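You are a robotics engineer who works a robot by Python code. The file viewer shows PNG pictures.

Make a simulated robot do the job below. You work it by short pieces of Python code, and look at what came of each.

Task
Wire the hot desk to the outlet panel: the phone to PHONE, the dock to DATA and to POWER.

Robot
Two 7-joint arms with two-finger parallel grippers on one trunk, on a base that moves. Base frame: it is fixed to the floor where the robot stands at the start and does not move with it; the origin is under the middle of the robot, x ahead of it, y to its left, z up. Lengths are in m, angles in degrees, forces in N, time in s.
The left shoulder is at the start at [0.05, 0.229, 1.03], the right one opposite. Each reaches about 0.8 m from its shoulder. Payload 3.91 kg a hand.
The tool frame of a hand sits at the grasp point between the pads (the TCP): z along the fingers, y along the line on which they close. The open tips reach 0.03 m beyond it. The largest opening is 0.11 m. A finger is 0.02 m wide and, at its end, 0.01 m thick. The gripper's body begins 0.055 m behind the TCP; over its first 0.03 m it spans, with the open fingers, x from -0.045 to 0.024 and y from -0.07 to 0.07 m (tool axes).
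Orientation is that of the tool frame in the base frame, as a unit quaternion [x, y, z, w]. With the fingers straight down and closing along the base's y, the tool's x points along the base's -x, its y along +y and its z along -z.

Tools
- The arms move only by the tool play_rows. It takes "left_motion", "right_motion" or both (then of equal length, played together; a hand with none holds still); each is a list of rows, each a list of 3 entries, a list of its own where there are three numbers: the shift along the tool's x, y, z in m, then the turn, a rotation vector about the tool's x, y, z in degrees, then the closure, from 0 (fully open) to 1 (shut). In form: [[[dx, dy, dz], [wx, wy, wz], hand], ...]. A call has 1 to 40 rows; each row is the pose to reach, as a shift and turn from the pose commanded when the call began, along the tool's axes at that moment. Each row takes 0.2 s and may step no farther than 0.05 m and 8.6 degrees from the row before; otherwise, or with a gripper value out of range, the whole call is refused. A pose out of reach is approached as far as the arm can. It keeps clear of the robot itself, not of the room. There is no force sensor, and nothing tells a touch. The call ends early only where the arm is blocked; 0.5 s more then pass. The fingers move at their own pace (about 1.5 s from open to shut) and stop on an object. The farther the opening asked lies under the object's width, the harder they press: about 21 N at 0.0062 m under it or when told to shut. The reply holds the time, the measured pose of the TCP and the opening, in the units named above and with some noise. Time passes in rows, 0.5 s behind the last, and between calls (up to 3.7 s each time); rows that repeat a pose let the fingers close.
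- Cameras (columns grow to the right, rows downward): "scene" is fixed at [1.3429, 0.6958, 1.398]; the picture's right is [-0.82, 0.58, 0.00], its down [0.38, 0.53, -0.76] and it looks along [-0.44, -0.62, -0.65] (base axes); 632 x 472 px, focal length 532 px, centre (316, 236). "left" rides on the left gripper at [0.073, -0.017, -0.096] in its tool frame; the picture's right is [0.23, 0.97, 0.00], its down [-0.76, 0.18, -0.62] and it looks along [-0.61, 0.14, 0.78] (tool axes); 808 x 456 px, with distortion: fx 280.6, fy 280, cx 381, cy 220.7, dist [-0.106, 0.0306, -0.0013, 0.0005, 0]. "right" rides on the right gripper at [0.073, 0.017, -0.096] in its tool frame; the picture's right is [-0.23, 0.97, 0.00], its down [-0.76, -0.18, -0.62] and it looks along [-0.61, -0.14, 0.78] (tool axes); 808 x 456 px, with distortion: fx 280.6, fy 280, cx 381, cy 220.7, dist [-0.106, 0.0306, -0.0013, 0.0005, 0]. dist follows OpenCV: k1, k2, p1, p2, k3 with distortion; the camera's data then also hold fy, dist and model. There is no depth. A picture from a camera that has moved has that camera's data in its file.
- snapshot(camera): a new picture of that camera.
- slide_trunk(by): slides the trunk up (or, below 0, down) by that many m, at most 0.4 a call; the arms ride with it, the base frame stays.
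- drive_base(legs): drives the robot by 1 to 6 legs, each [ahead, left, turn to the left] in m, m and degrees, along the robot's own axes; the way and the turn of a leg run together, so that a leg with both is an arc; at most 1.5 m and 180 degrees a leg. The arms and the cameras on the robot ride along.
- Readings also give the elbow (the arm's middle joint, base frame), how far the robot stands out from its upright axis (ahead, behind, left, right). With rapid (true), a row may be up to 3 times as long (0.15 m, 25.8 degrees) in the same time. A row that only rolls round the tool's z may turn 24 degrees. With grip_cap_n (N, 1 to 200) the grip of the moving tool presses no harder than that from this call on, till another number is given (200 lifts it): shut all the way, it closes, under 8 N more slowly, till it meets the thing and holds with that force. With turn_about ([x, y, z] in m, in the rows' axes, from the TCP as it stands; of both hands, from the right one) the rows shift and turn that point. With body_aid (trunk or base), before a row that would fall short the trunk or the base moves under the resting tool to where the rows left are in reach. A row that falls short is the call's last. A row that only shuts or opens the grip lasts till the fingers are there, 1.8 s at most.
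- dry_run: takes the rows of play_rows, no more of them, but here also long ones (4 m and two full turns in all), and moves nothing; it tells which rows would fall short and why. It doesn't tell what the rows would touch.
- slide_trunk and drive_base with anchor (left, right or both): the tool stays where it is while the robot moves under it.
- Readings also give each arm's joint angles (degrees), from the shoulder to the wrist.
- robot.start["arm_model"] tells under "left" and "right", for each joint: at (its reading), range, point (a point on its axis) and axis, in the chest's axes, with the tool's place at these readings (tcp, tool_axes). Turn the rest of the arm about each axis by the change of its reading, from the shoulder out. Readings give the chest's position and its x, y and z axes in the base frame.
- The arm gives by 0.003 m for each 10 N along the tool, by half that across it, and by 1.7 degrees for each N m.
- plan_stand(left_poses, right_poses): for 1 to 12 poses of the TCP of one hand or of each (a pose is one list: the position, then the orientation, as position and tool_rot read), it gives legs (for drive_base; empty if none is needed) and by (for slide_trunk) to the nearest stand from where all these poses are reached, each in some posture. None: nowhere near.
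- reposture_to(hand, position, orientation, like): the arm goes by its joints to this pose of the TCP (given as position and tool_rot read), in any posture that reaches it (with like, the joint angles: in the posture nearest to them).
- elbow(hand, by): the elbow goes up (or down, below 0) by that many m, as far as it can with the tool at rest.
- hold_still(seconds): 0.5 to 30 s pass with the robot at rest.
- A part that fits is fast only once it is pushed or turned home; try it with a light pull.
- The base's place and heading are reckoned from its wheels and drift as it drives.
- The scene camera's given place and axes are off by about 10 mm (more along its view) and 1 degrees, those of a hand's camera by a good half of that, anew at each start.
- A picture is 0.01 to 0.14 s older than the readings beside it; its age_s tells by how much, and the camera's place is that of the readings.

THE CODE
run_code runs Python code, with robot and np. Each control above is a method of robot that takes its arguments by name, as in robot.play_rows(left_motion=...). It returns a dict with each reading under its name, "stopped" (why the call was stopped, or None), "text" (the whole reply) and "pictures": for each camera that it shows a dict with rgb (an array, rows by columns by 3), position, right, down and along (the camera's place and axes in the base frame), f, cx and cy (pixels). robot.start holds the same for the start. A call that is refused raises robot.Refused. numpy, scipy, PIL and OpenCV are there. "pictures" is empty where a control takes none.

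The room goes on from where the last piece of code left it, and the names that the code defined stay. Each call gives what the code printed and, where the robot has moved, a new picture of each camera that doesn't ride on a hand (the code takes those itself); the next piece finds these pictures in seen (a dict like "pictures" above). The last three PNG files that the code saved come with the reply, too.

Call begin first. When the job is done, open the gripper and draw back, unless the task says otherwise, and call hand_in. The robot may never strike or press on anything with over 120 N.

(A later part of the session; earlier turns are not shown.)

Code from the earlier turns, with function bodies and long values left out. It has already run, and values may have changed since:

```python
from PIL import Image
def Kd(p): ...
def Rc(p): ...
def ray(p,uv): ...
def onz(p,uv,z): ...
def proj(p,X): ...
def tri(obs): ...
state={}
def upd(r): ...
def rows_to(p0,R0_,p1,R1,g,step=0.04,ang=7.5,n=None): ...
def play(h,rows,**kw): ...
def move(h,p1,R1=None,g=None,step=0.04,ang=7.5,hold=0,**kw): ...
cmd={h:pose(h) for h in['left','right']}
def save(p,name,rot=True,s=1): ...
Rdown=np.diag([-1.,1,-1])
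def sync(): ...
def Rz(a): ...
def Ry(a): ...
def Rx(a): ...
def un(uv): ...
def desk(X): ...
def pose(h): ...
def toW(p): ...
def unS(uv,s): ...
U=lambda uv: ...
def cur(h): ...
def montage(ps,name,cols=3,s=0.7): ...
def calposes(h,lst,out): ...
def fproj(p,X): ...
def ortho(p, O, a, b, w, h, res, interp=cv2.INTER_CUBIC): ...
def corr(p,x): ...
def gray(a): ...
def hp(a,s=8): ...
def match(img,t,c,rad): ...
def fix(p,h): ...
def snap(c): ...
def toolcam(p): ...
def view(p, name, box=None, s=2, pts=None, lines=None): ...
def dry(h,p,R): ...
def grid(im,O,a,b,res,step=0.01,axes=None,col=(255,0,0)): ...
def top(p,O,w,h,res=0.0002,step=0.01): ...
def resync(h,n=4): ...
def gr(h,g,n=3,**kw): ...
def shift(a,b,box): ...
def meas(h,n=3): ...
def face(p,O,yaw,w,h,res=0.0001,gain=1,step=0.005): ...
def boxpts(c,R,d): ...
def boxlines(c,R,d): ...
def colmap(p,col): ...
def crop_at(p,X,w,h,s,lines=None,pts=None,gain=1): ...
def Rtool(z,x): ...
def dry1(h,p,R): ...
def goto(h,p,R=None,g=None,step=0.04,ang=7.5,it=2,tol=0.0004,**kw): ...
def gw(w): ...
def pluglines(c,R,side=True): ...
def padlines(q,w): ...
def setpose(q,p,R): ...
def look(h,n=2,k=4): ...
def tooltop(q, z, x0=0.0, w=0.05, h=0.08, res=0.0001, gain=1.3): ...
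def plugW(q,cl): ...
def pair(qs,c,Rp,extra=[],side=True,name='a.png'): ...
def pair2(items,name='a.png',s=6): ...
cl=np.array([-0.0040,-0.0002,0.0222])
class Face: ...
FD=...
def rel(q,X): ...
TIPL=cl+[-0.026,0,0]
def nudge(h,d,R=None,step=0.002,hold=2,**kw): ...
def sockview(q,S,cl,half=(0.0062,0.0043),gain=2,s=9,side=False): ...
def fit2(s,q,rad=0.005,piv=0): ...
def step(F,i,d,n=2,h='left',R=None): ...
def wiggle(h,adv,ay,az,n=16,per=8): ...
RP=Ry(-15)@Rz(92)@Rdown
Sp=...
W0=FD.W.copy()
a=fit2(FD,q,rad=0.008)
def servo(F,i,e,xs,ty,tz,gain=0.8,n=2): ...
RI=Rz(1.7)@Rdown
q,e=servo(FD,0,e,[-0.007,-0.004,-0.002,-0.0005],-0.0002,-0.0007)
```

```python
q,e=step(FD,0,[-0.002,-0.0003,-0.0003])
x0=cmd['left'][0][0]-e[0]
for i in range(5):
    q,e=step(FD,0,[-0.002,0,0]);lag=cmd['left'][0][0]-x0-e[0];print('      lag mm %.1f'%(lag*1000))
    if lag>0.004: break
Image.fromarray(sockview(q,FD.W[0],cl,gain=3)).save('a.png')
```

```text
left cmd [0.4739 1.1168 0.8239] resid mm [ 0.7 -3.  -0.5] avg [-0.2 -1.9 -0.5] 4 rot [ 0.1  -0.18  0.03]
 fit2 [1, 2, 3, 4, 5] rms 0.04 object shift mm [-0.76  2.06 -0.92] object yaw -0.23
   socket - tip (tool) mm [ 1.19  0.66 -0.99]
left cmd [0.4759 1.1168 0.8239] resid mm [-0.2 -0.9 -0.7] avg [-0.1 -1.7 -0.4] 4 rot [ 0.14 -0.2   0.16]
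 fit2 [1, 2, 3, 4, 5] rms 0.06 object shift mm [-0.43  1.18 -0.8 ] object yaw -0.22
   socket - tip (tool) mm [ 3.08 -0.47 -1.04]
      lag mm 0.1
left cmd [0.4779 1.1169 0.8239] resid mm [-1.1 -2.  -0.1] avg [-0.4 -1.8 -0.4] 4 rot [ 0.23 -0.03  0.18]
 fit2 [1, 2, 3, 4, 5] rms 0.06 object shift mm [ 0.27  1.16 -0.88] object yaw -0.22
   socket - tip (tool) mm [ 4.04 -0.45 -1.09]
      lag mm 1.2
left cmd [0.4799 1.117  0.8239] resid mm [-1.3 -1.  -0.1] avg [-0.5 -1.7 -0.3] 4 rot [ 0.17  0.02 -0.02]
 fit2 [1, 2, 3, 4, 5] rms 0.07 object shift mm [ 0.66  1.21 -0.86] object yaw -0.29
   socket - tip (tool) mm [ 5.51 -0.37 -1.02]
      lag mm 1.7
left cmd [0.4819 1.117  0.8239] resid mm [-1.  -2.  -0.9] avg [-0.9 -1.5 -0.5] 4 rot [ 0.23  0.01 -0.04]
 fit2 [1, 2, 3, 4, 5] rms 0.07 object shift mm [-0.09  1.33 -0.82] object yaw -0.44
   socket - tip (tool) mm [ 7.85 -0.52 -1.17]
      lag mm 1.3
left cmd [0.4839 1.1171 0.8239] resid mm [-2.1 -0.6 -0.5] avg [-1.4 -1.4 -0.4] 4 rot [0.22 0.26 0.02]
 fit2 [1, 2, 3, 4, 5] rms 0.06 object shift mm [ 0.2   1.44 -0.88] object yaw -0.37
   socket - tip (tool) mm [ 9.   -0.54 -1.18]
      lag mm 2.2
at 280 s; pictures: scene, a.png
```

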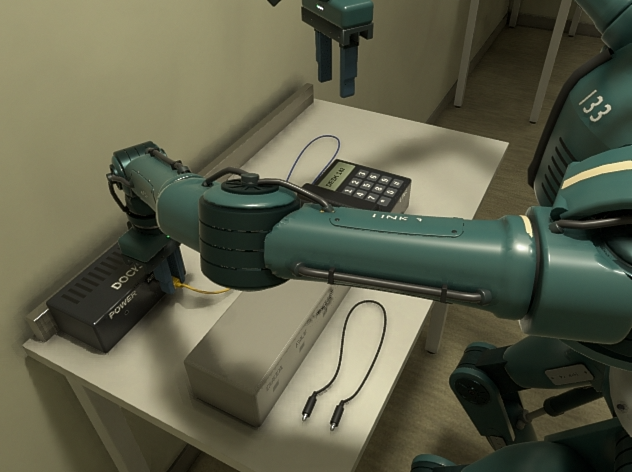

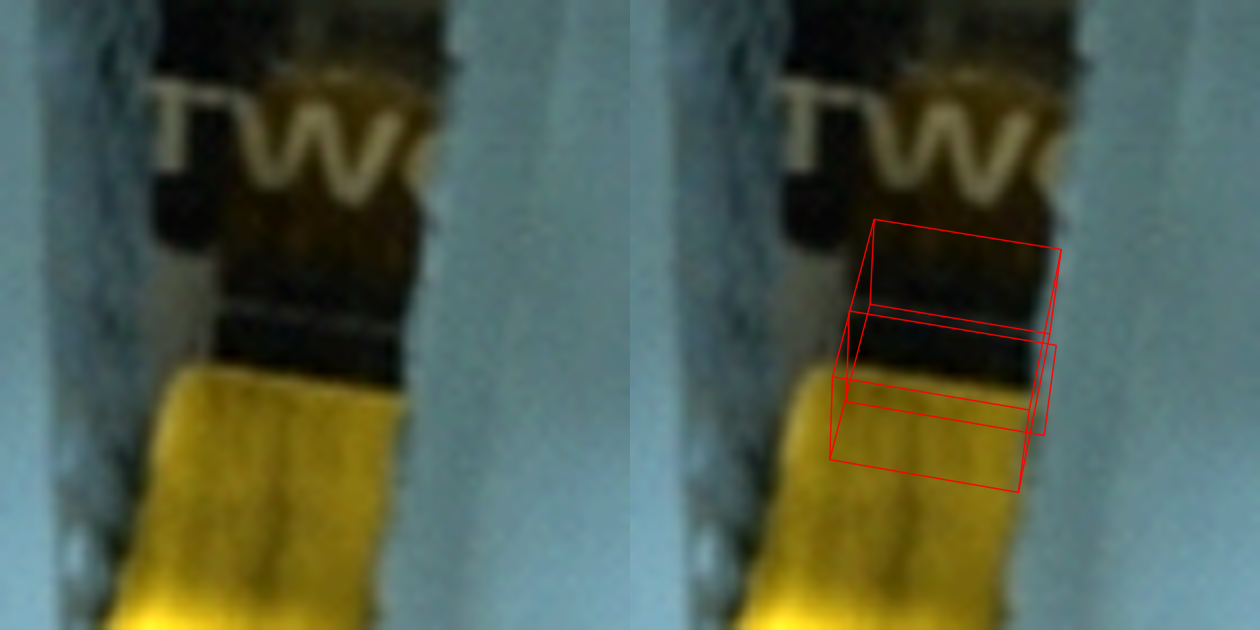

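```python
for i in range(6):
    q,e=step(FD,0,[-0.0015,0,0]);lag=cmd['left'][0][0]-x0-e[0];print('      lag mm %.1f'%(lag*1000))
    if lag>0.0042: break
Image.fromarray(sockview(q,FD.W[0],cl,gain=3)).save('a.png');view(q,'b.png',(220,130,620,330),4)
```

```text
left cmd [0.4854 1.1171 0.8239] resid mm [-3.4 -1.8 -0.6] avg [-1.9 -1.3 -0.5] 4 rot [0.21 0.44 0.01]
 fit2 [1, 2, 3, 4, 5] rms 0.08 object shift mm [ 0.45  1.62 -1.23] object yaw -0.35
   socket - tip (tool) mm [ 9.59 -0.43 -0.99]
      lag mm 3.1
left cmd [0.4869 1.1172 0.8239] resid mm [-2.3 -1.5 -0.4] avg [-2.2 -1.5 -0.6] 4 rot [0.08 0.39 0.06]
 fit2 [1, 2, 3, 4, 5] rms 0.04 object shift mm [-0.37  1.49 -1.37] object yaw -0.18
   socket - tip (tool) mm [11.68 -0.37 -0.9 ]
      lag mm 2.5
left cmd [0.4884 1.1172 0.8239] resid mm [-2.3 -1.2 -0.5] avg [-2.5 -1.3 -0.5] 4 rot [ 0.15  0.4  -0.08]
 fit2 [1, 2, 3, 4, 5] rms 0.05 object shift mm [-0.36  1.67 -1.17] object yaw -0.39
   socket - tip (tool) mm [12.86 -0.36 -0.99]
      lag mm 2.8
left cmd [0.4899 1.1173 0.8239] resid mm [-3.4 -1.9  0.4] avg [-2.8 -1.6 -0.3] 4 rot [ 0.14  0.5  -0.03]
 fit2 [1, 2, 3, 4, 5] rms 0.07 object shift mm [-0.44  1.35 -0.92] object yaw -0.36
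   socket - tip (tool) mm [14.07 -0.38 -1.03]
      lag mm 3.1
left cmd [0.4914 1.1173 0.8239] resid mm [-4.3 -2.1  0.8] avg [-3.1 -1.7  0.1] 4 rot [ 0.09  0.62 -0.05]
 fit2 [1, 2, 3, 4, 5] rms 0.08 object shift mm [ 0.83  1.28 -0.63] object yaw -0.26
   socket - tip (tool) mm [14.03 -0.38 -1.01]
      lag mm 4.7
at 283 s; pictures: scene, a.png, b.png
```

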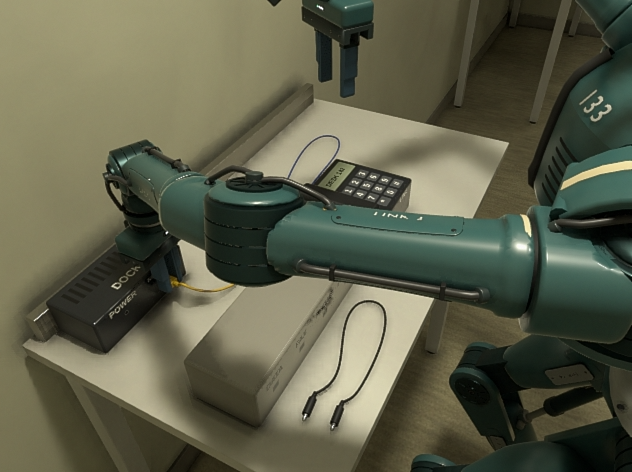

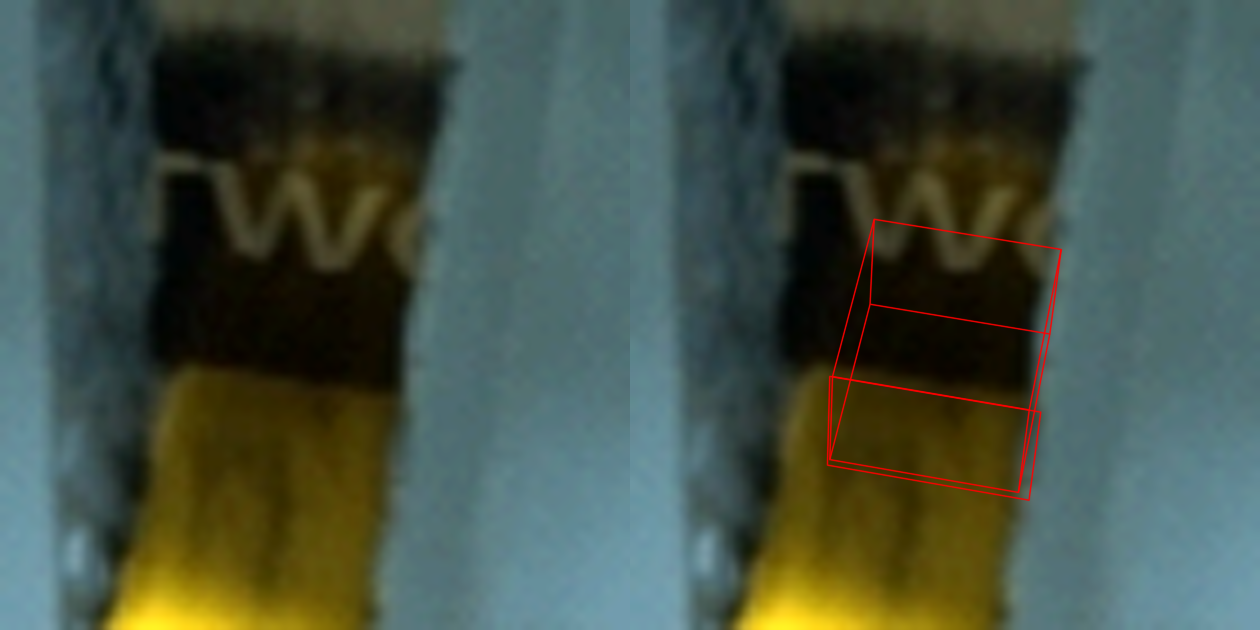

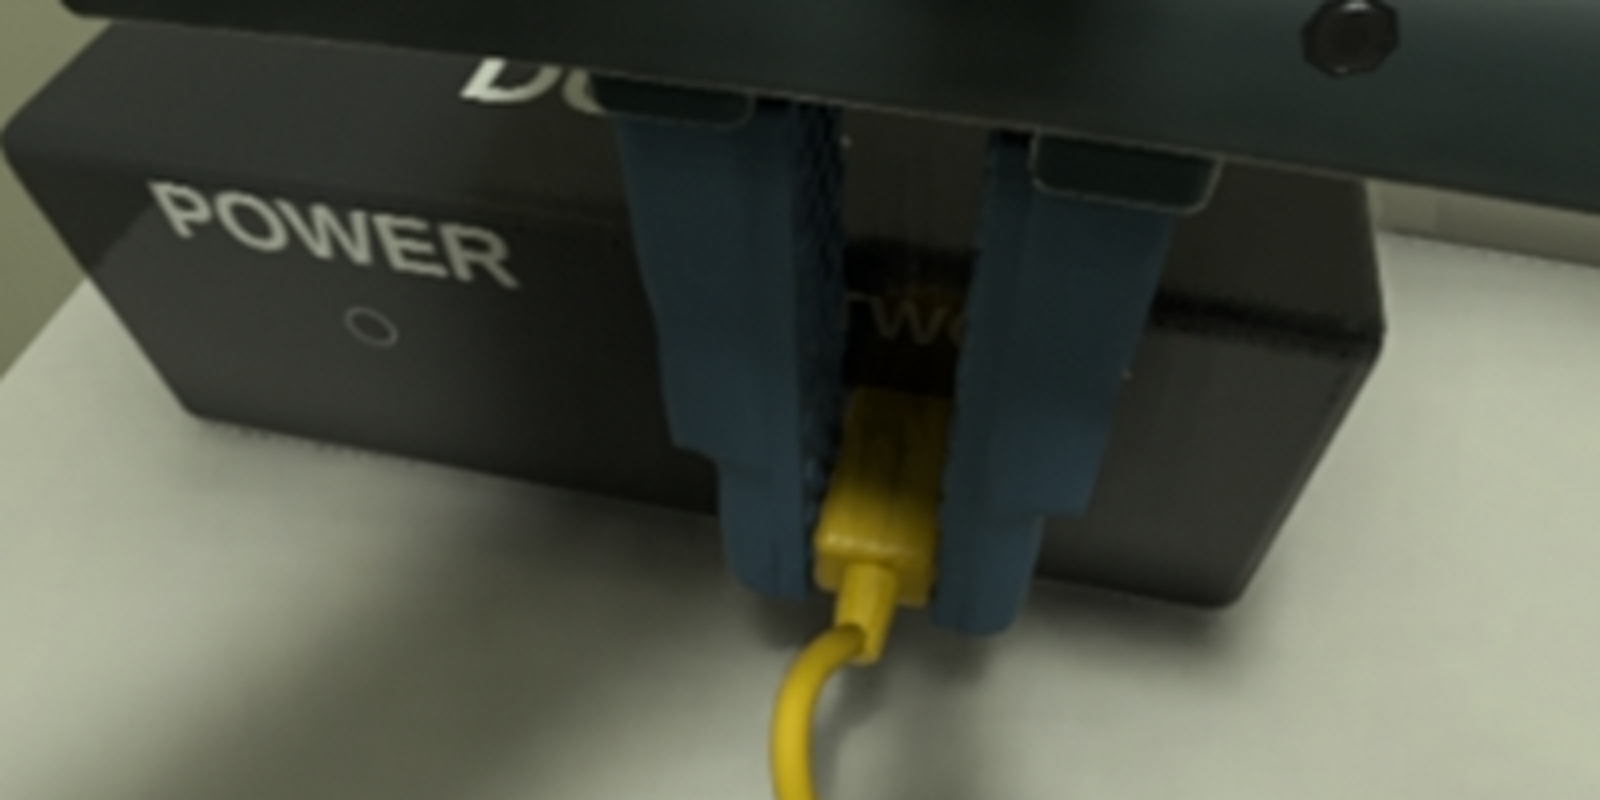

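```python
q,e=step(FD,0,[0.0045,0,0])
q,e=step(FD,0,[0.0035,0,0])
```

```text
left cmd [0.4869 1.1172 0.8239] resid mm [-0.1 -1.6  0.2] avg [-2.5 -1.7  0.2] 4 rot [ 0.17 -0.03 -0.02]
 fit2 [1, 2, 3, 4, 5] rms 0.04 object shift mm [-3.    1.1  -0.11] object yaw -0.33
   socket - tip (tool) mm [14.16 -0.44 -1.19]
left cmd [0.4834 1.1171 0.8239] resid mm [ 1.3 -0.6 -0.8] avg [-1.6 -1.6  0.2] 4 rot [ 0.14 -0.33  0.06]
 fit2 [1, 2, 3, 4, 5] rms 0.06 object shift mm [-5.31  1.29 -0.17] object yaw -0.71
   socket - tip (tool) mm [13.96 -0.32 -1.11]
at 285 s; pictures: scene
```

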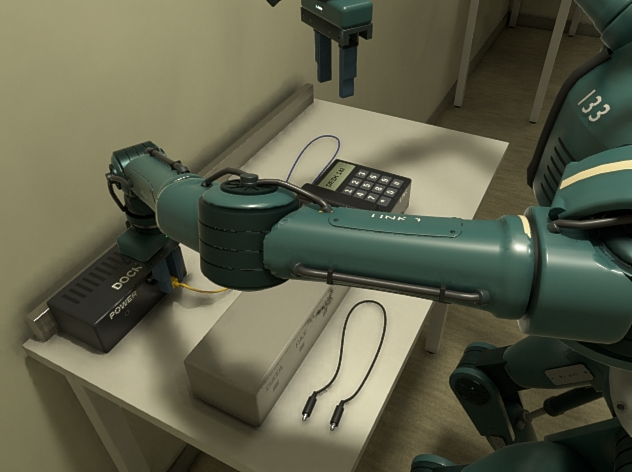

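```python
q,e=step(FD,0,[-0.006,0,0])
q,e=step(FD,0,[0.0025,0,0])
gr('left',gw(0.04),3)
nudge('left',[0.003,0,-0.05],step=0.012)
q=look('left',2);view(q,'a.png')
move('left',[0.40,1.10,1.0],Rdown,gw(0.11),hold=2)
q=look('left',2);view(q,'b.png')
```

```text
left cmd [0.4894 1.1172 0.8239] resid mm [-2.8 -1.9  0. ] avg [-1.5 -1.6  0.1] 4 rot [ 0.11  0.44 -0.  ]
 fit2 [1, 2, 3, 4, 5] rms 0.07 object shift mm [ 0.54  1.39 -0.64] object yaw -0.30
   socket - tip (tool) mm [13.99 -0.37 -0.93]
left cmd [0.4869 1.1172 0.8239] resid mm [ 0.3 -2.2 -0.4] avg [-0.3 -1.6 -0.2] 4 rot [0.07 0.14 0.03]
 fit2 [1, 2, 3, 4, 5] rms 0.04 object shift mm [-0.68  1.3  -0.83] object yaw -0.22
   socket - tip (tool) mm [13.97 -0.37 -0.95]
width 0.04
left cmd [0.4839 1.1171 0.8739] resid mm [-0.2 -1.3 -0.4] avg [-0.4 -1.5 -0.4] 4 rot [ 0.26 -0.23  0.02]
left cmd [0.4 1.1 1. ] resid mm [ 0.4 -4.9  0.3] avg [ 0.4 -4.9  0.3] 1 rot [ 0.31 -0.07  0.1 ]
at 292 s; pictures: scene, a.png, b.png
```

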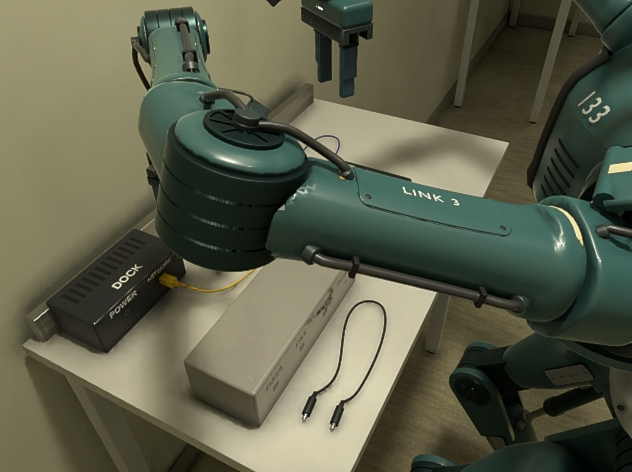

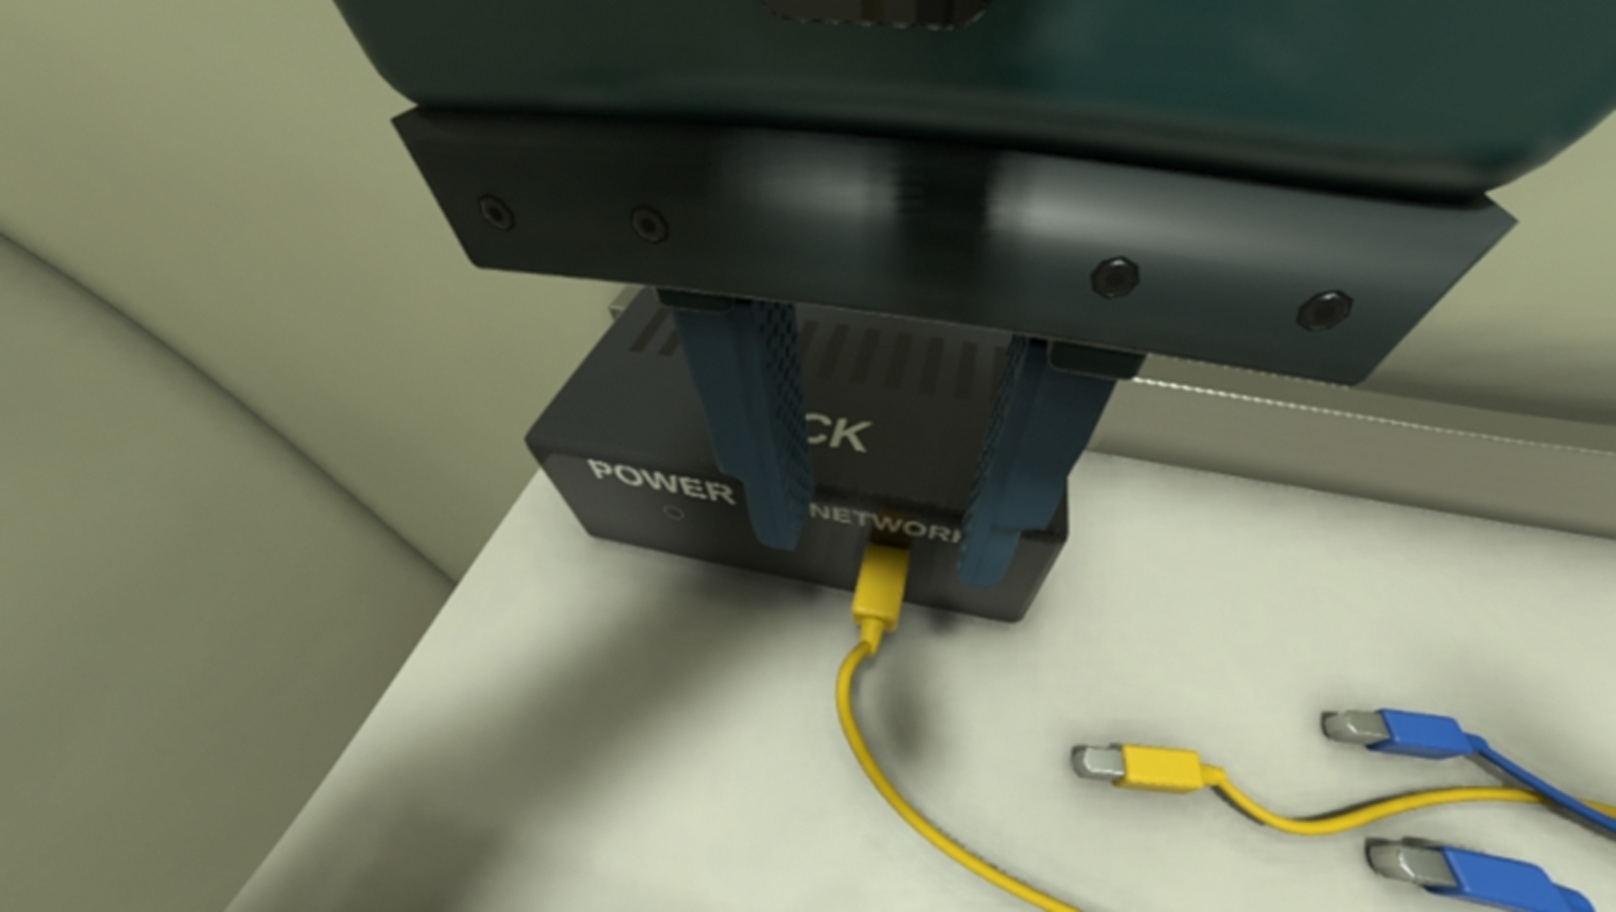

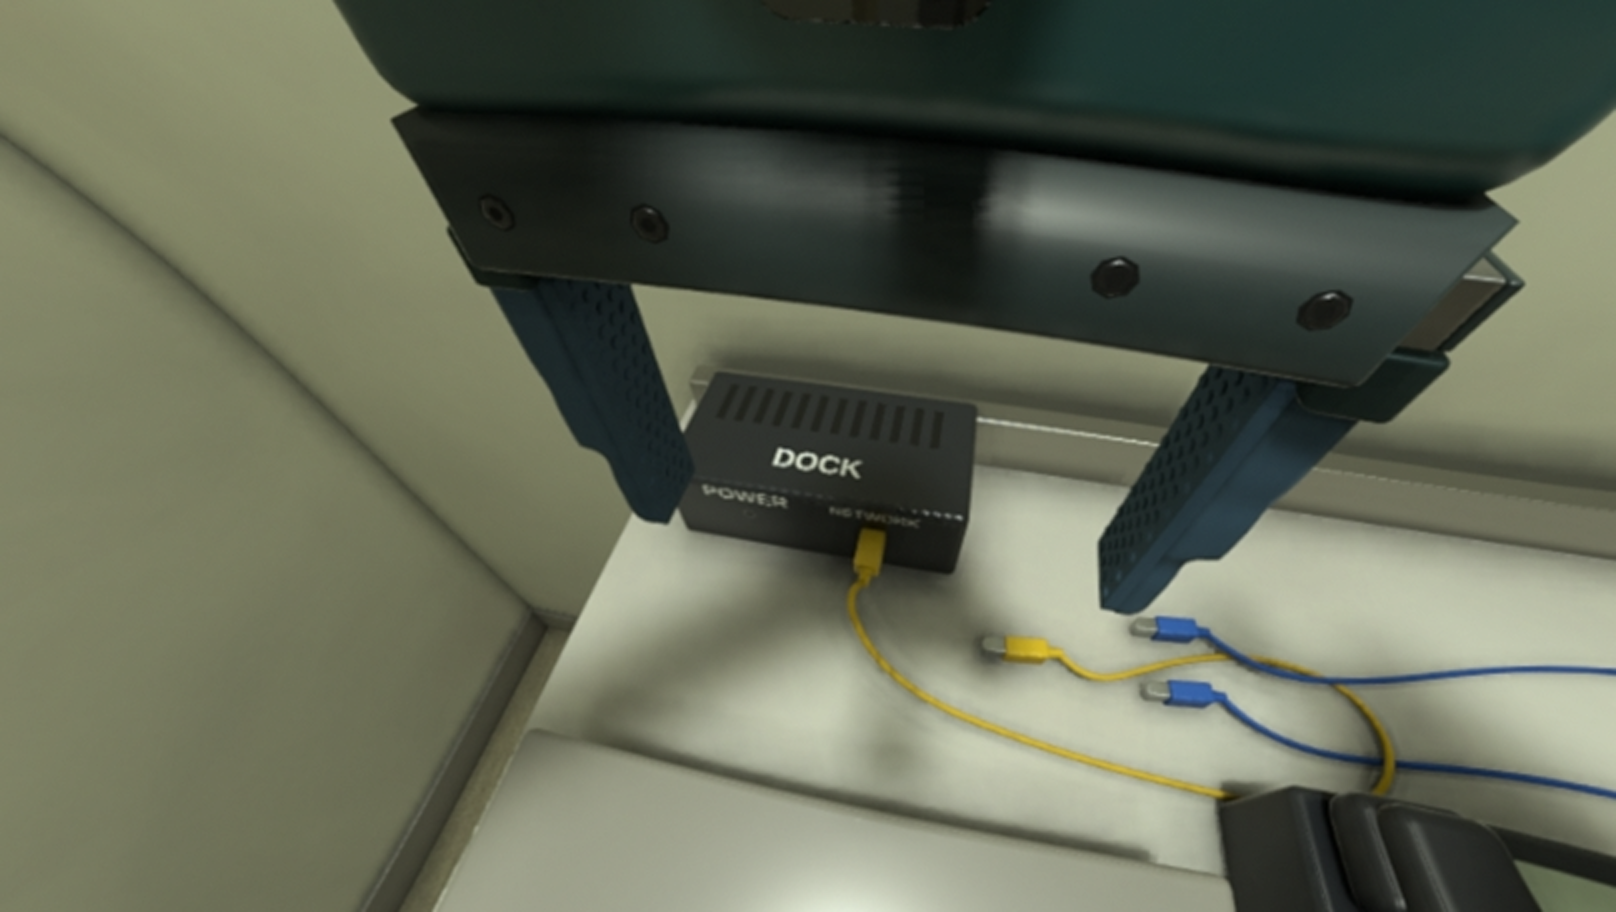

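```python
move('left',[0.20,1.12,0.96],Rz(45)@Rdown)
move('left',[0.17,1.10,0.93],Rz(90)@Rdown,hold=2)
B1=look('left',2);view(B1,'b.png');print(state['left_joint angles'],state['left_elbow'])
move('left',[0.17,1.16,0.87],Rz(90)@Rdown,gw(0.035),hold=2)
B2=look('left',2)
Image.fromarray(np.vstack([top(B1,[0.19,1.07,0.767],0.32,0.14,0.00025,0.02),top(B2,[0.19,1.15,0.768],0.128,0.08,0.0001,0.005)])).save('a.png')
```

```text
left cmd [0.17 1.1  0.93] resid mm [ 0.5 -1.7 -1.3] avg [ 0.5 -1.7 -1.3] 1 rot [ 0.23 -0.11  0.1 ]
[119.5, 51.9, -119.7, 138.4, 97.7, -73.2, 170.9] [1.2667, 0.5509, 1.2025]
left cmd [0.17 1.16 0.87] resid mm [ 0.7 -4.6 -0.6] avg [ 0.7 -4.6 -0.6] 1 rot [ 0.14 -0.18  0.12]
at 296 s; pictures: scene, b.png, a.png
```

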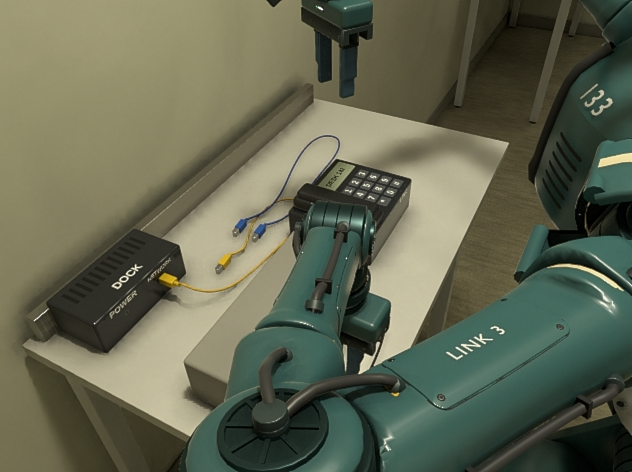

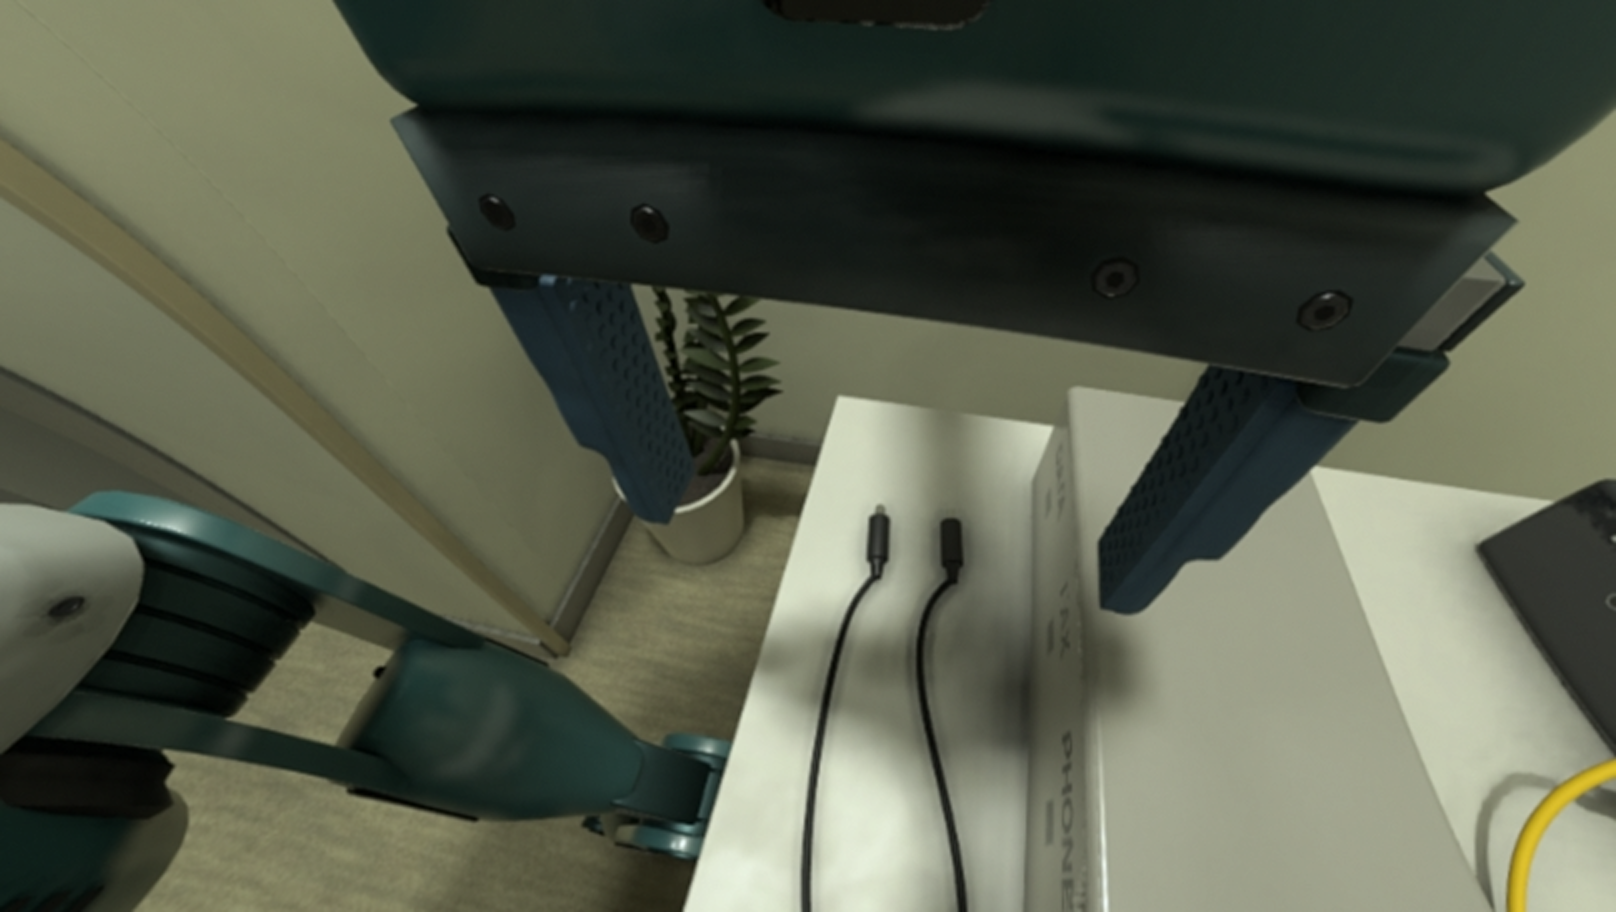

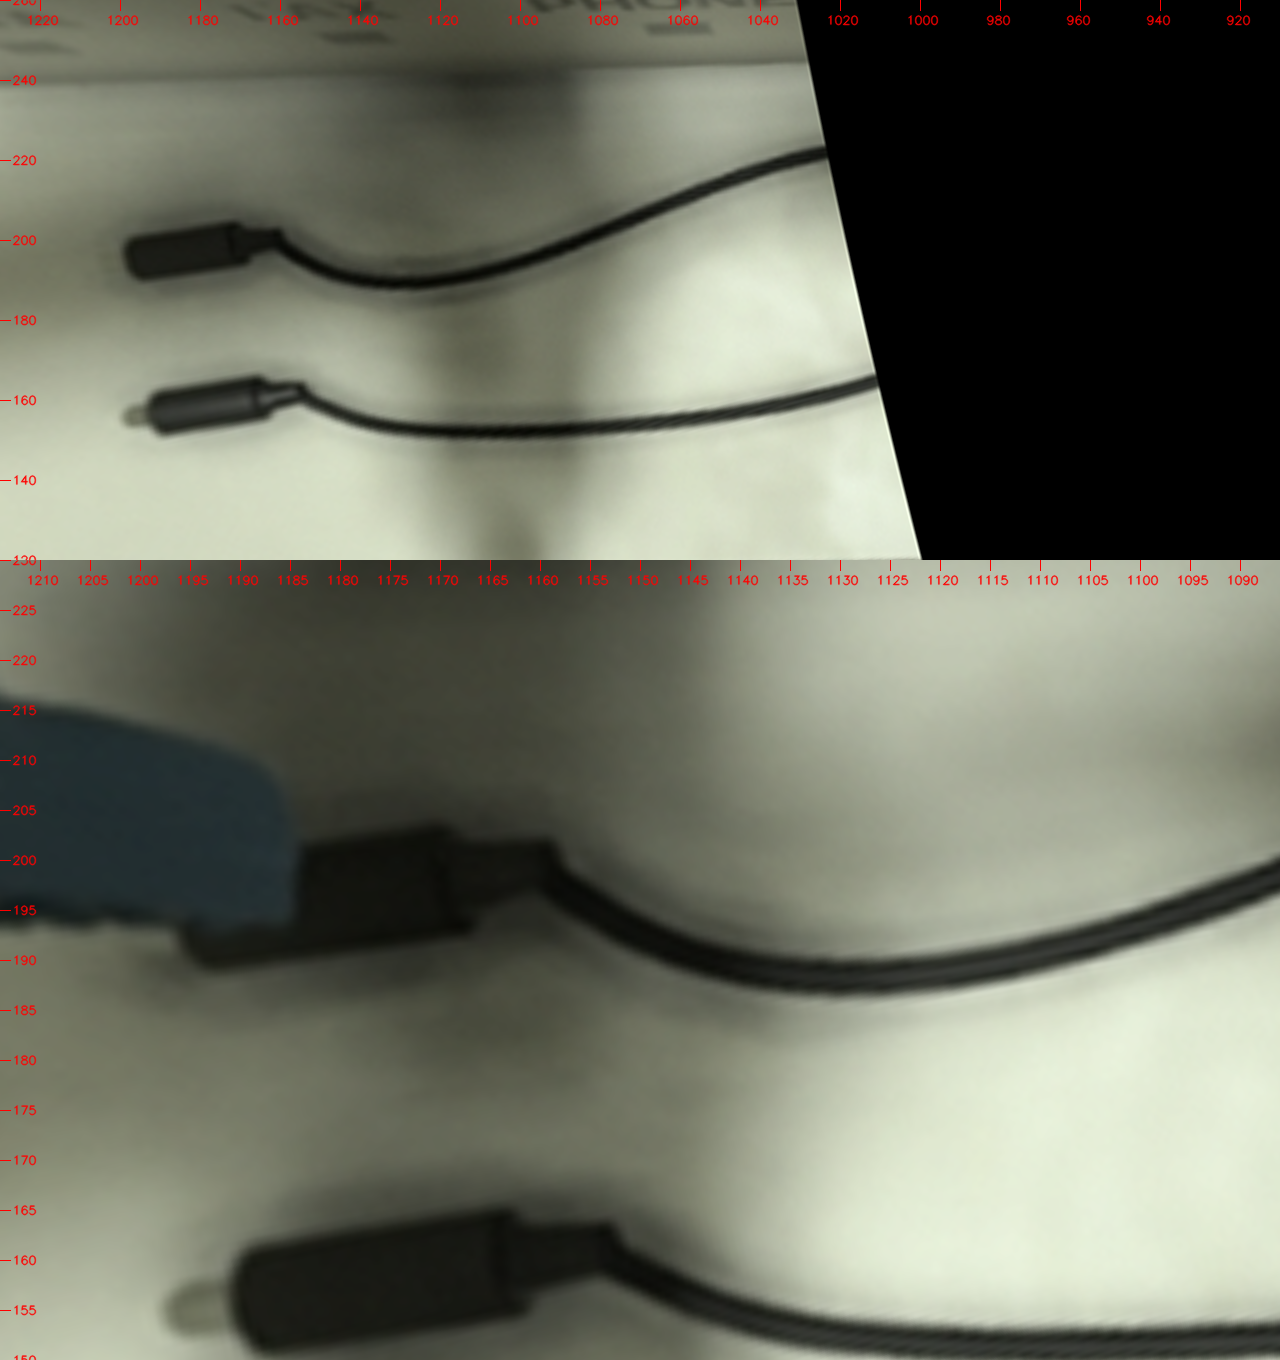

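```python
pyaw=98.5;Rg=Rz(pyaw)@Rdown;ax=Rz(pyaw)@np.array([1.,0,0])
pc=np.array([0.158,1.1755,0.767]);pg=pc-0.004*ax
print(state['left_joint angles']);print(dry1('left',[pg[0],pg[1]+0.003,0.82],Rg));print(dry1('left',[pg[0],pg[1]+0.003,0.793],Rg))
```

```text
[106.0, 66.0, -121.4, 137.9, 81.4, -74.1, 161.5]
every row is in reach
every row is in reach
at 296 s; pictures: scene
```

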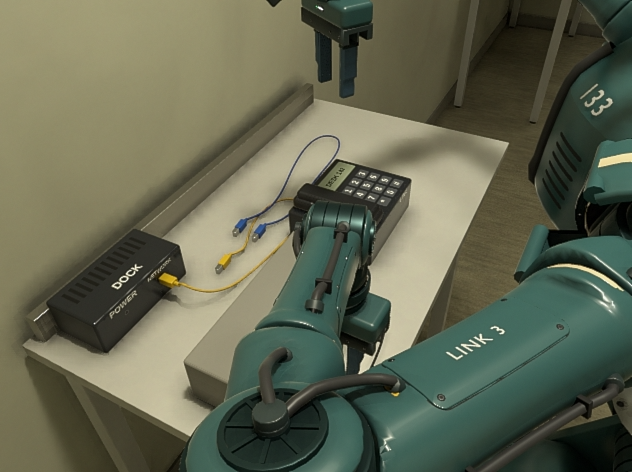

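```python
TZ=0.762
move('left',[pg[0],pg[1]+0.003,0.825],Rg,gw(0.03),step=0.015,hold=2);qa=look('left')
move('left',[pg[0],pg[1]+0.003,0.803],Rg,step=0.01,hold=2);qb=look('left')
print(state['left_joint angles'])
Image.fromarray(np.hstack([tooltop(q,q['tool'][0][2]-0.7673,gain=1.8) for q in(qa,qb)])).save('a.png')
```

```text
left cmd [0.1586 1.1745 0.825 ] resid mm [ 0.7 -1.7 -0.2] avg [ 0.7 -3.2 -0.4] 2 rot [ 0.12 -0.19  0.14]
left cmd [0.1586 1.1745 0.803 ] resid mm [ 1.7 -2.8 -1.7] avg [ 1.  -3.  -0.8] 3 rot [ 0.02 -0.09  0.15]
[91.1, 68.9, -120.7, 135.3, 68.0, -69.4, 169.2]
at 299 s; pictures: scene, a.png
```

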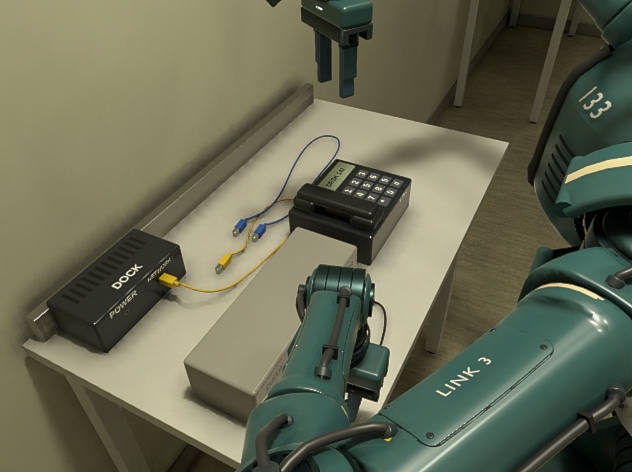

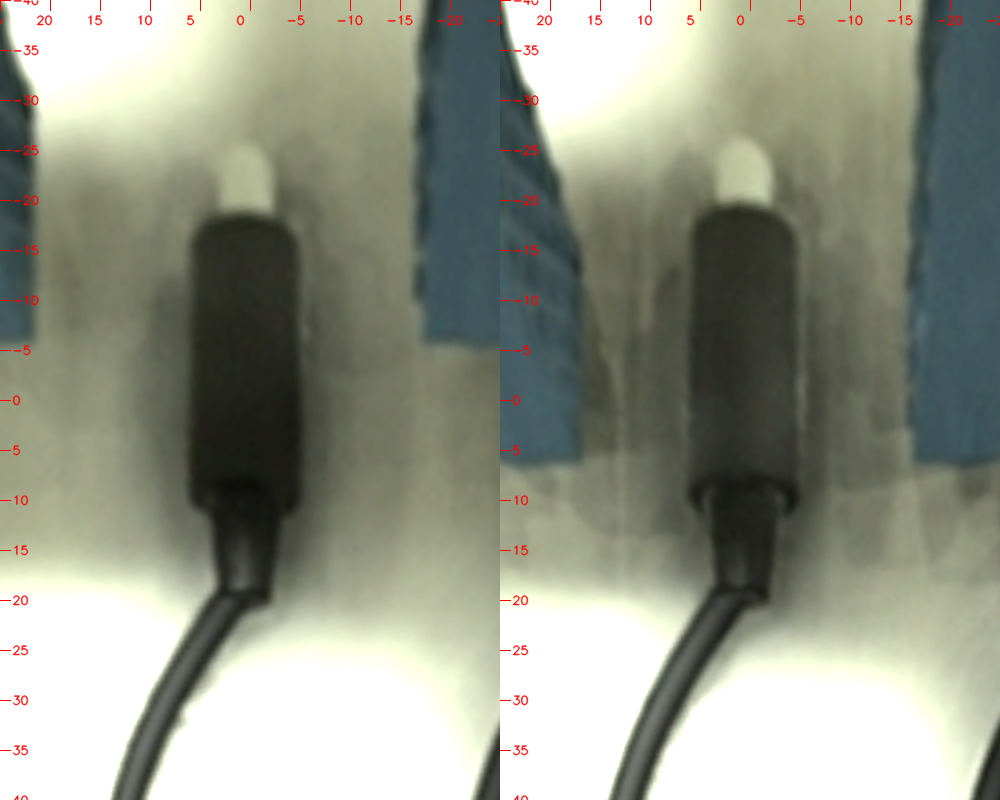

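```python
nudge('left',[0.0005,0.0005,0.0088],step=0.005);qa=look('left')
gr('left',1,3);qb=look('left')
move('left',cmd['left'][0]+[0,0,0.05],step=0.012,hold=2);qc=look('left')
zt=qa['tool'][0][2]-0.7673;print(zt)
Image.fromarray(np.hstack([tooltop(q,zt,gain=1.8) for q in(qa,qb,qc)])).save('a.png');view(qc,'b.png')
```

```text
left cmd [0.1582 1.174  0.7942] resid mm [-0.5 -1.8 -0.5] avg [ 0.6 -2.1 -0.8] 3 rot [ 0.18 -0.11  0.2 ]
width 0.0107
left cmd [0.1582 1.174  0.7942] resid mm [ 0.8 -1.9 -0.4] avg [ 0.7 -2.  -0.7] 4 rot [ 0.24 -0.05  0.27]
left cmd [0.1582 1.174  0.8442] resid mm [-0.7 -2.1  0.6] avg [ 0.3 -2.1 -0.5] 4 rot [ 0.13 -0.14  0.1 ]
0.02610224850760523
at 303 s; pictures: scene, a.png, b.png
```

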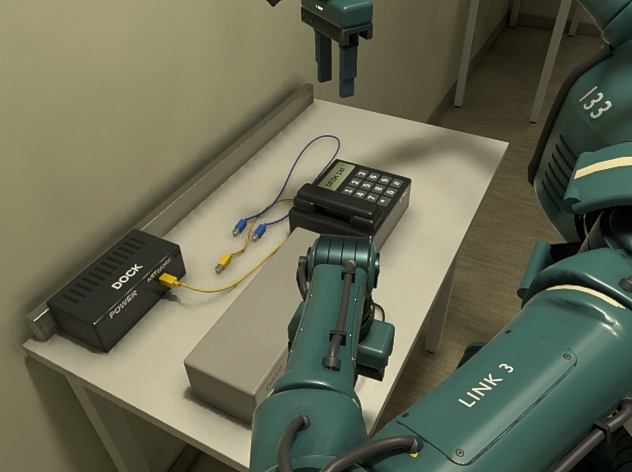

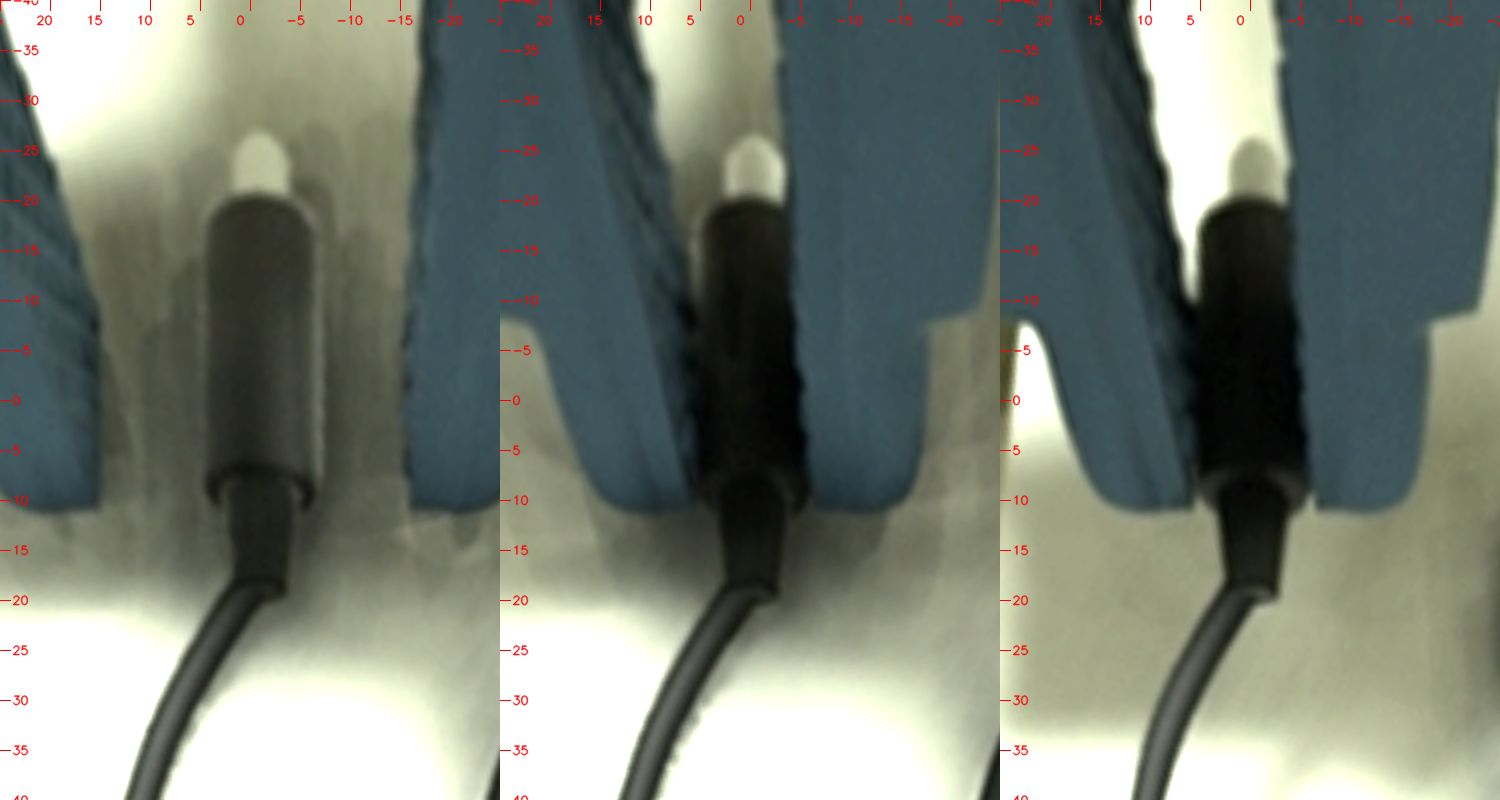

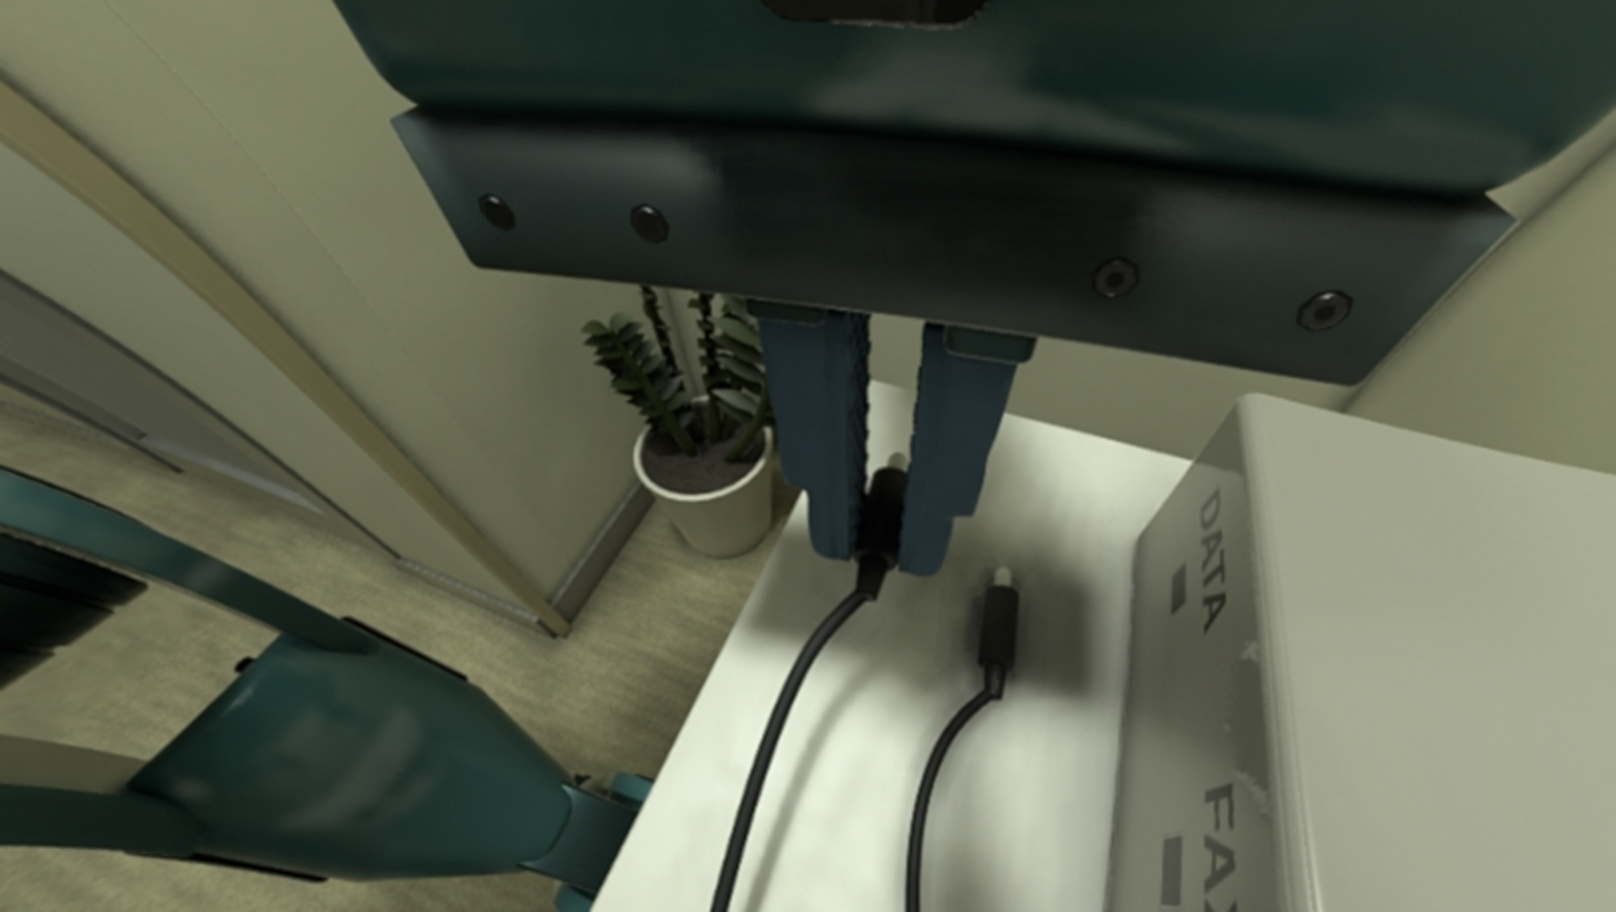

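```python
move('left',[0.17,1.16,0.93],step=0.015)
move('left',[0.28,1.16,0.93],Rz(40)@Rdown,step=0.015,ang=6)
move('left',[0.42,1.19,0.90],RI,step=0.015,ang=6,hold=2)
q=look('left',2);view(q,'a.png')
```

```text
left cmd [0.42 1.19 0.9 ] resid mm [-3.4 -0.7 -0.4] avg [-3.4 -0.7 -0.4] 1 rot [ 0.37 -0.12 -0.09]
at 309 s; pictures: scene, a.png
```

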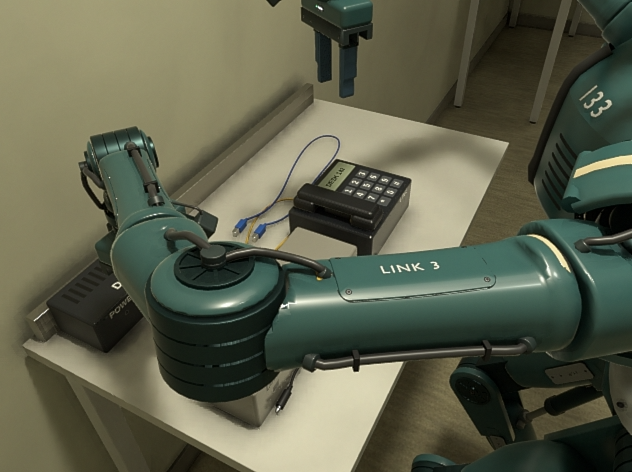

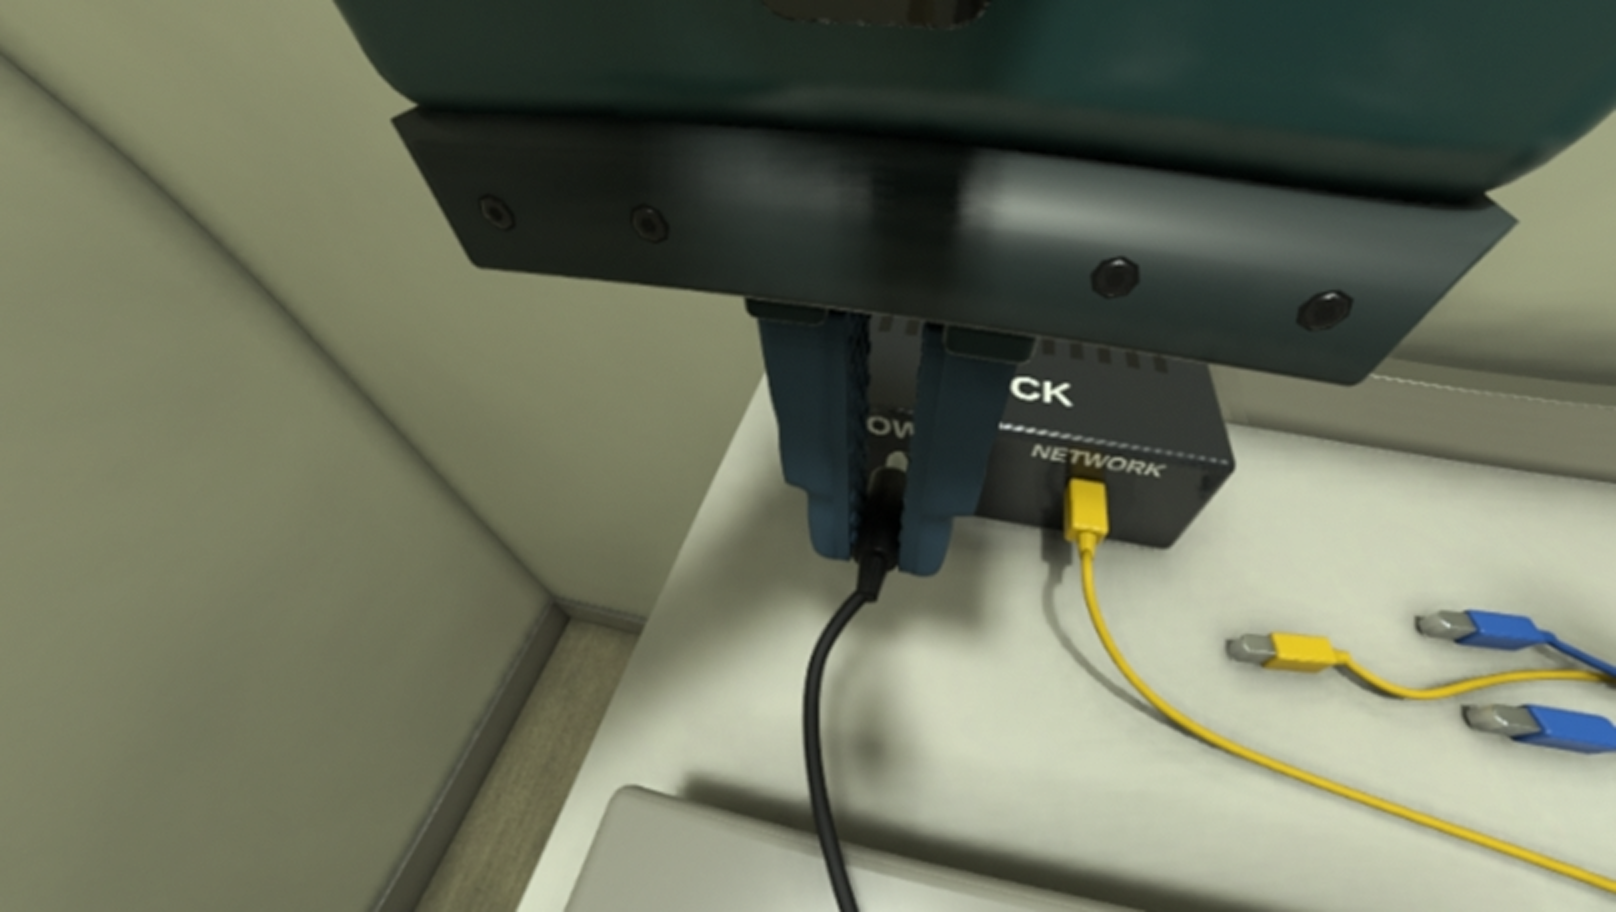

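```python
Wc=FD.W[0].copy()
Wn=(FD.W-Wc)*(0.080/0.0792)@Rz(-0.25).T+Wc+[0.0005,0.001,-0.0018]
FD.W=Wn
TIPL=np.array([-0.0255,-0.0003,0.0253])
move('left',[0.462,1.196,0.86],RI,step=0.012)
move('left',[0.464,1.1965,0.828],RI,step=0.01,hold=2)
q=fit2(FD,look('left',3),rad=0.008,piv=1);e=rel(q,FD.W[1])-TIPL;print(e)
def circ(c,a,b,r): t=np.linspace(0,2*np.pi,25);return c+r*(np.cos(t)[:,None]*a+np.sin(t)[:,None]*b)
def barview(q,S,gain=2.5,s=9,rs=0.003):
    p,R=q['tool'];T=p+R@TIPL;a=R[:,1];b=R[:,2];x=R[:,0]
    ls=[circ(S,a,b,rs),circ(T+0.002*x,a,b,0.00275),circ(T+0.0095*x,a,b,0.00535)]
    return np.hstack([crop_at(q,T,70,70,s,gain=gain),crop_at(q,T,70,70,s,ls,gain=gain)])
Image.fromarray(barview(q,FD.W[1])).save('a.png');view(q,'b.png')
```

```text
left cmd [0.464  1.1965 0.828 ] resid mm [-0.2 -2.4 -0.1] avg [-0.2 -2.4 -0.1] 1 rot [ 0.46 -0.14 -0.06]
 fit2 [1, 3, 5, 6, 7] rms 0.12 object shift mm [ 0.44  0.35 -0.48] object yaw -0.10
[-0.0123  0.0004  0.0014]
at 313 s; pictures: scene, a.png, b.png
```

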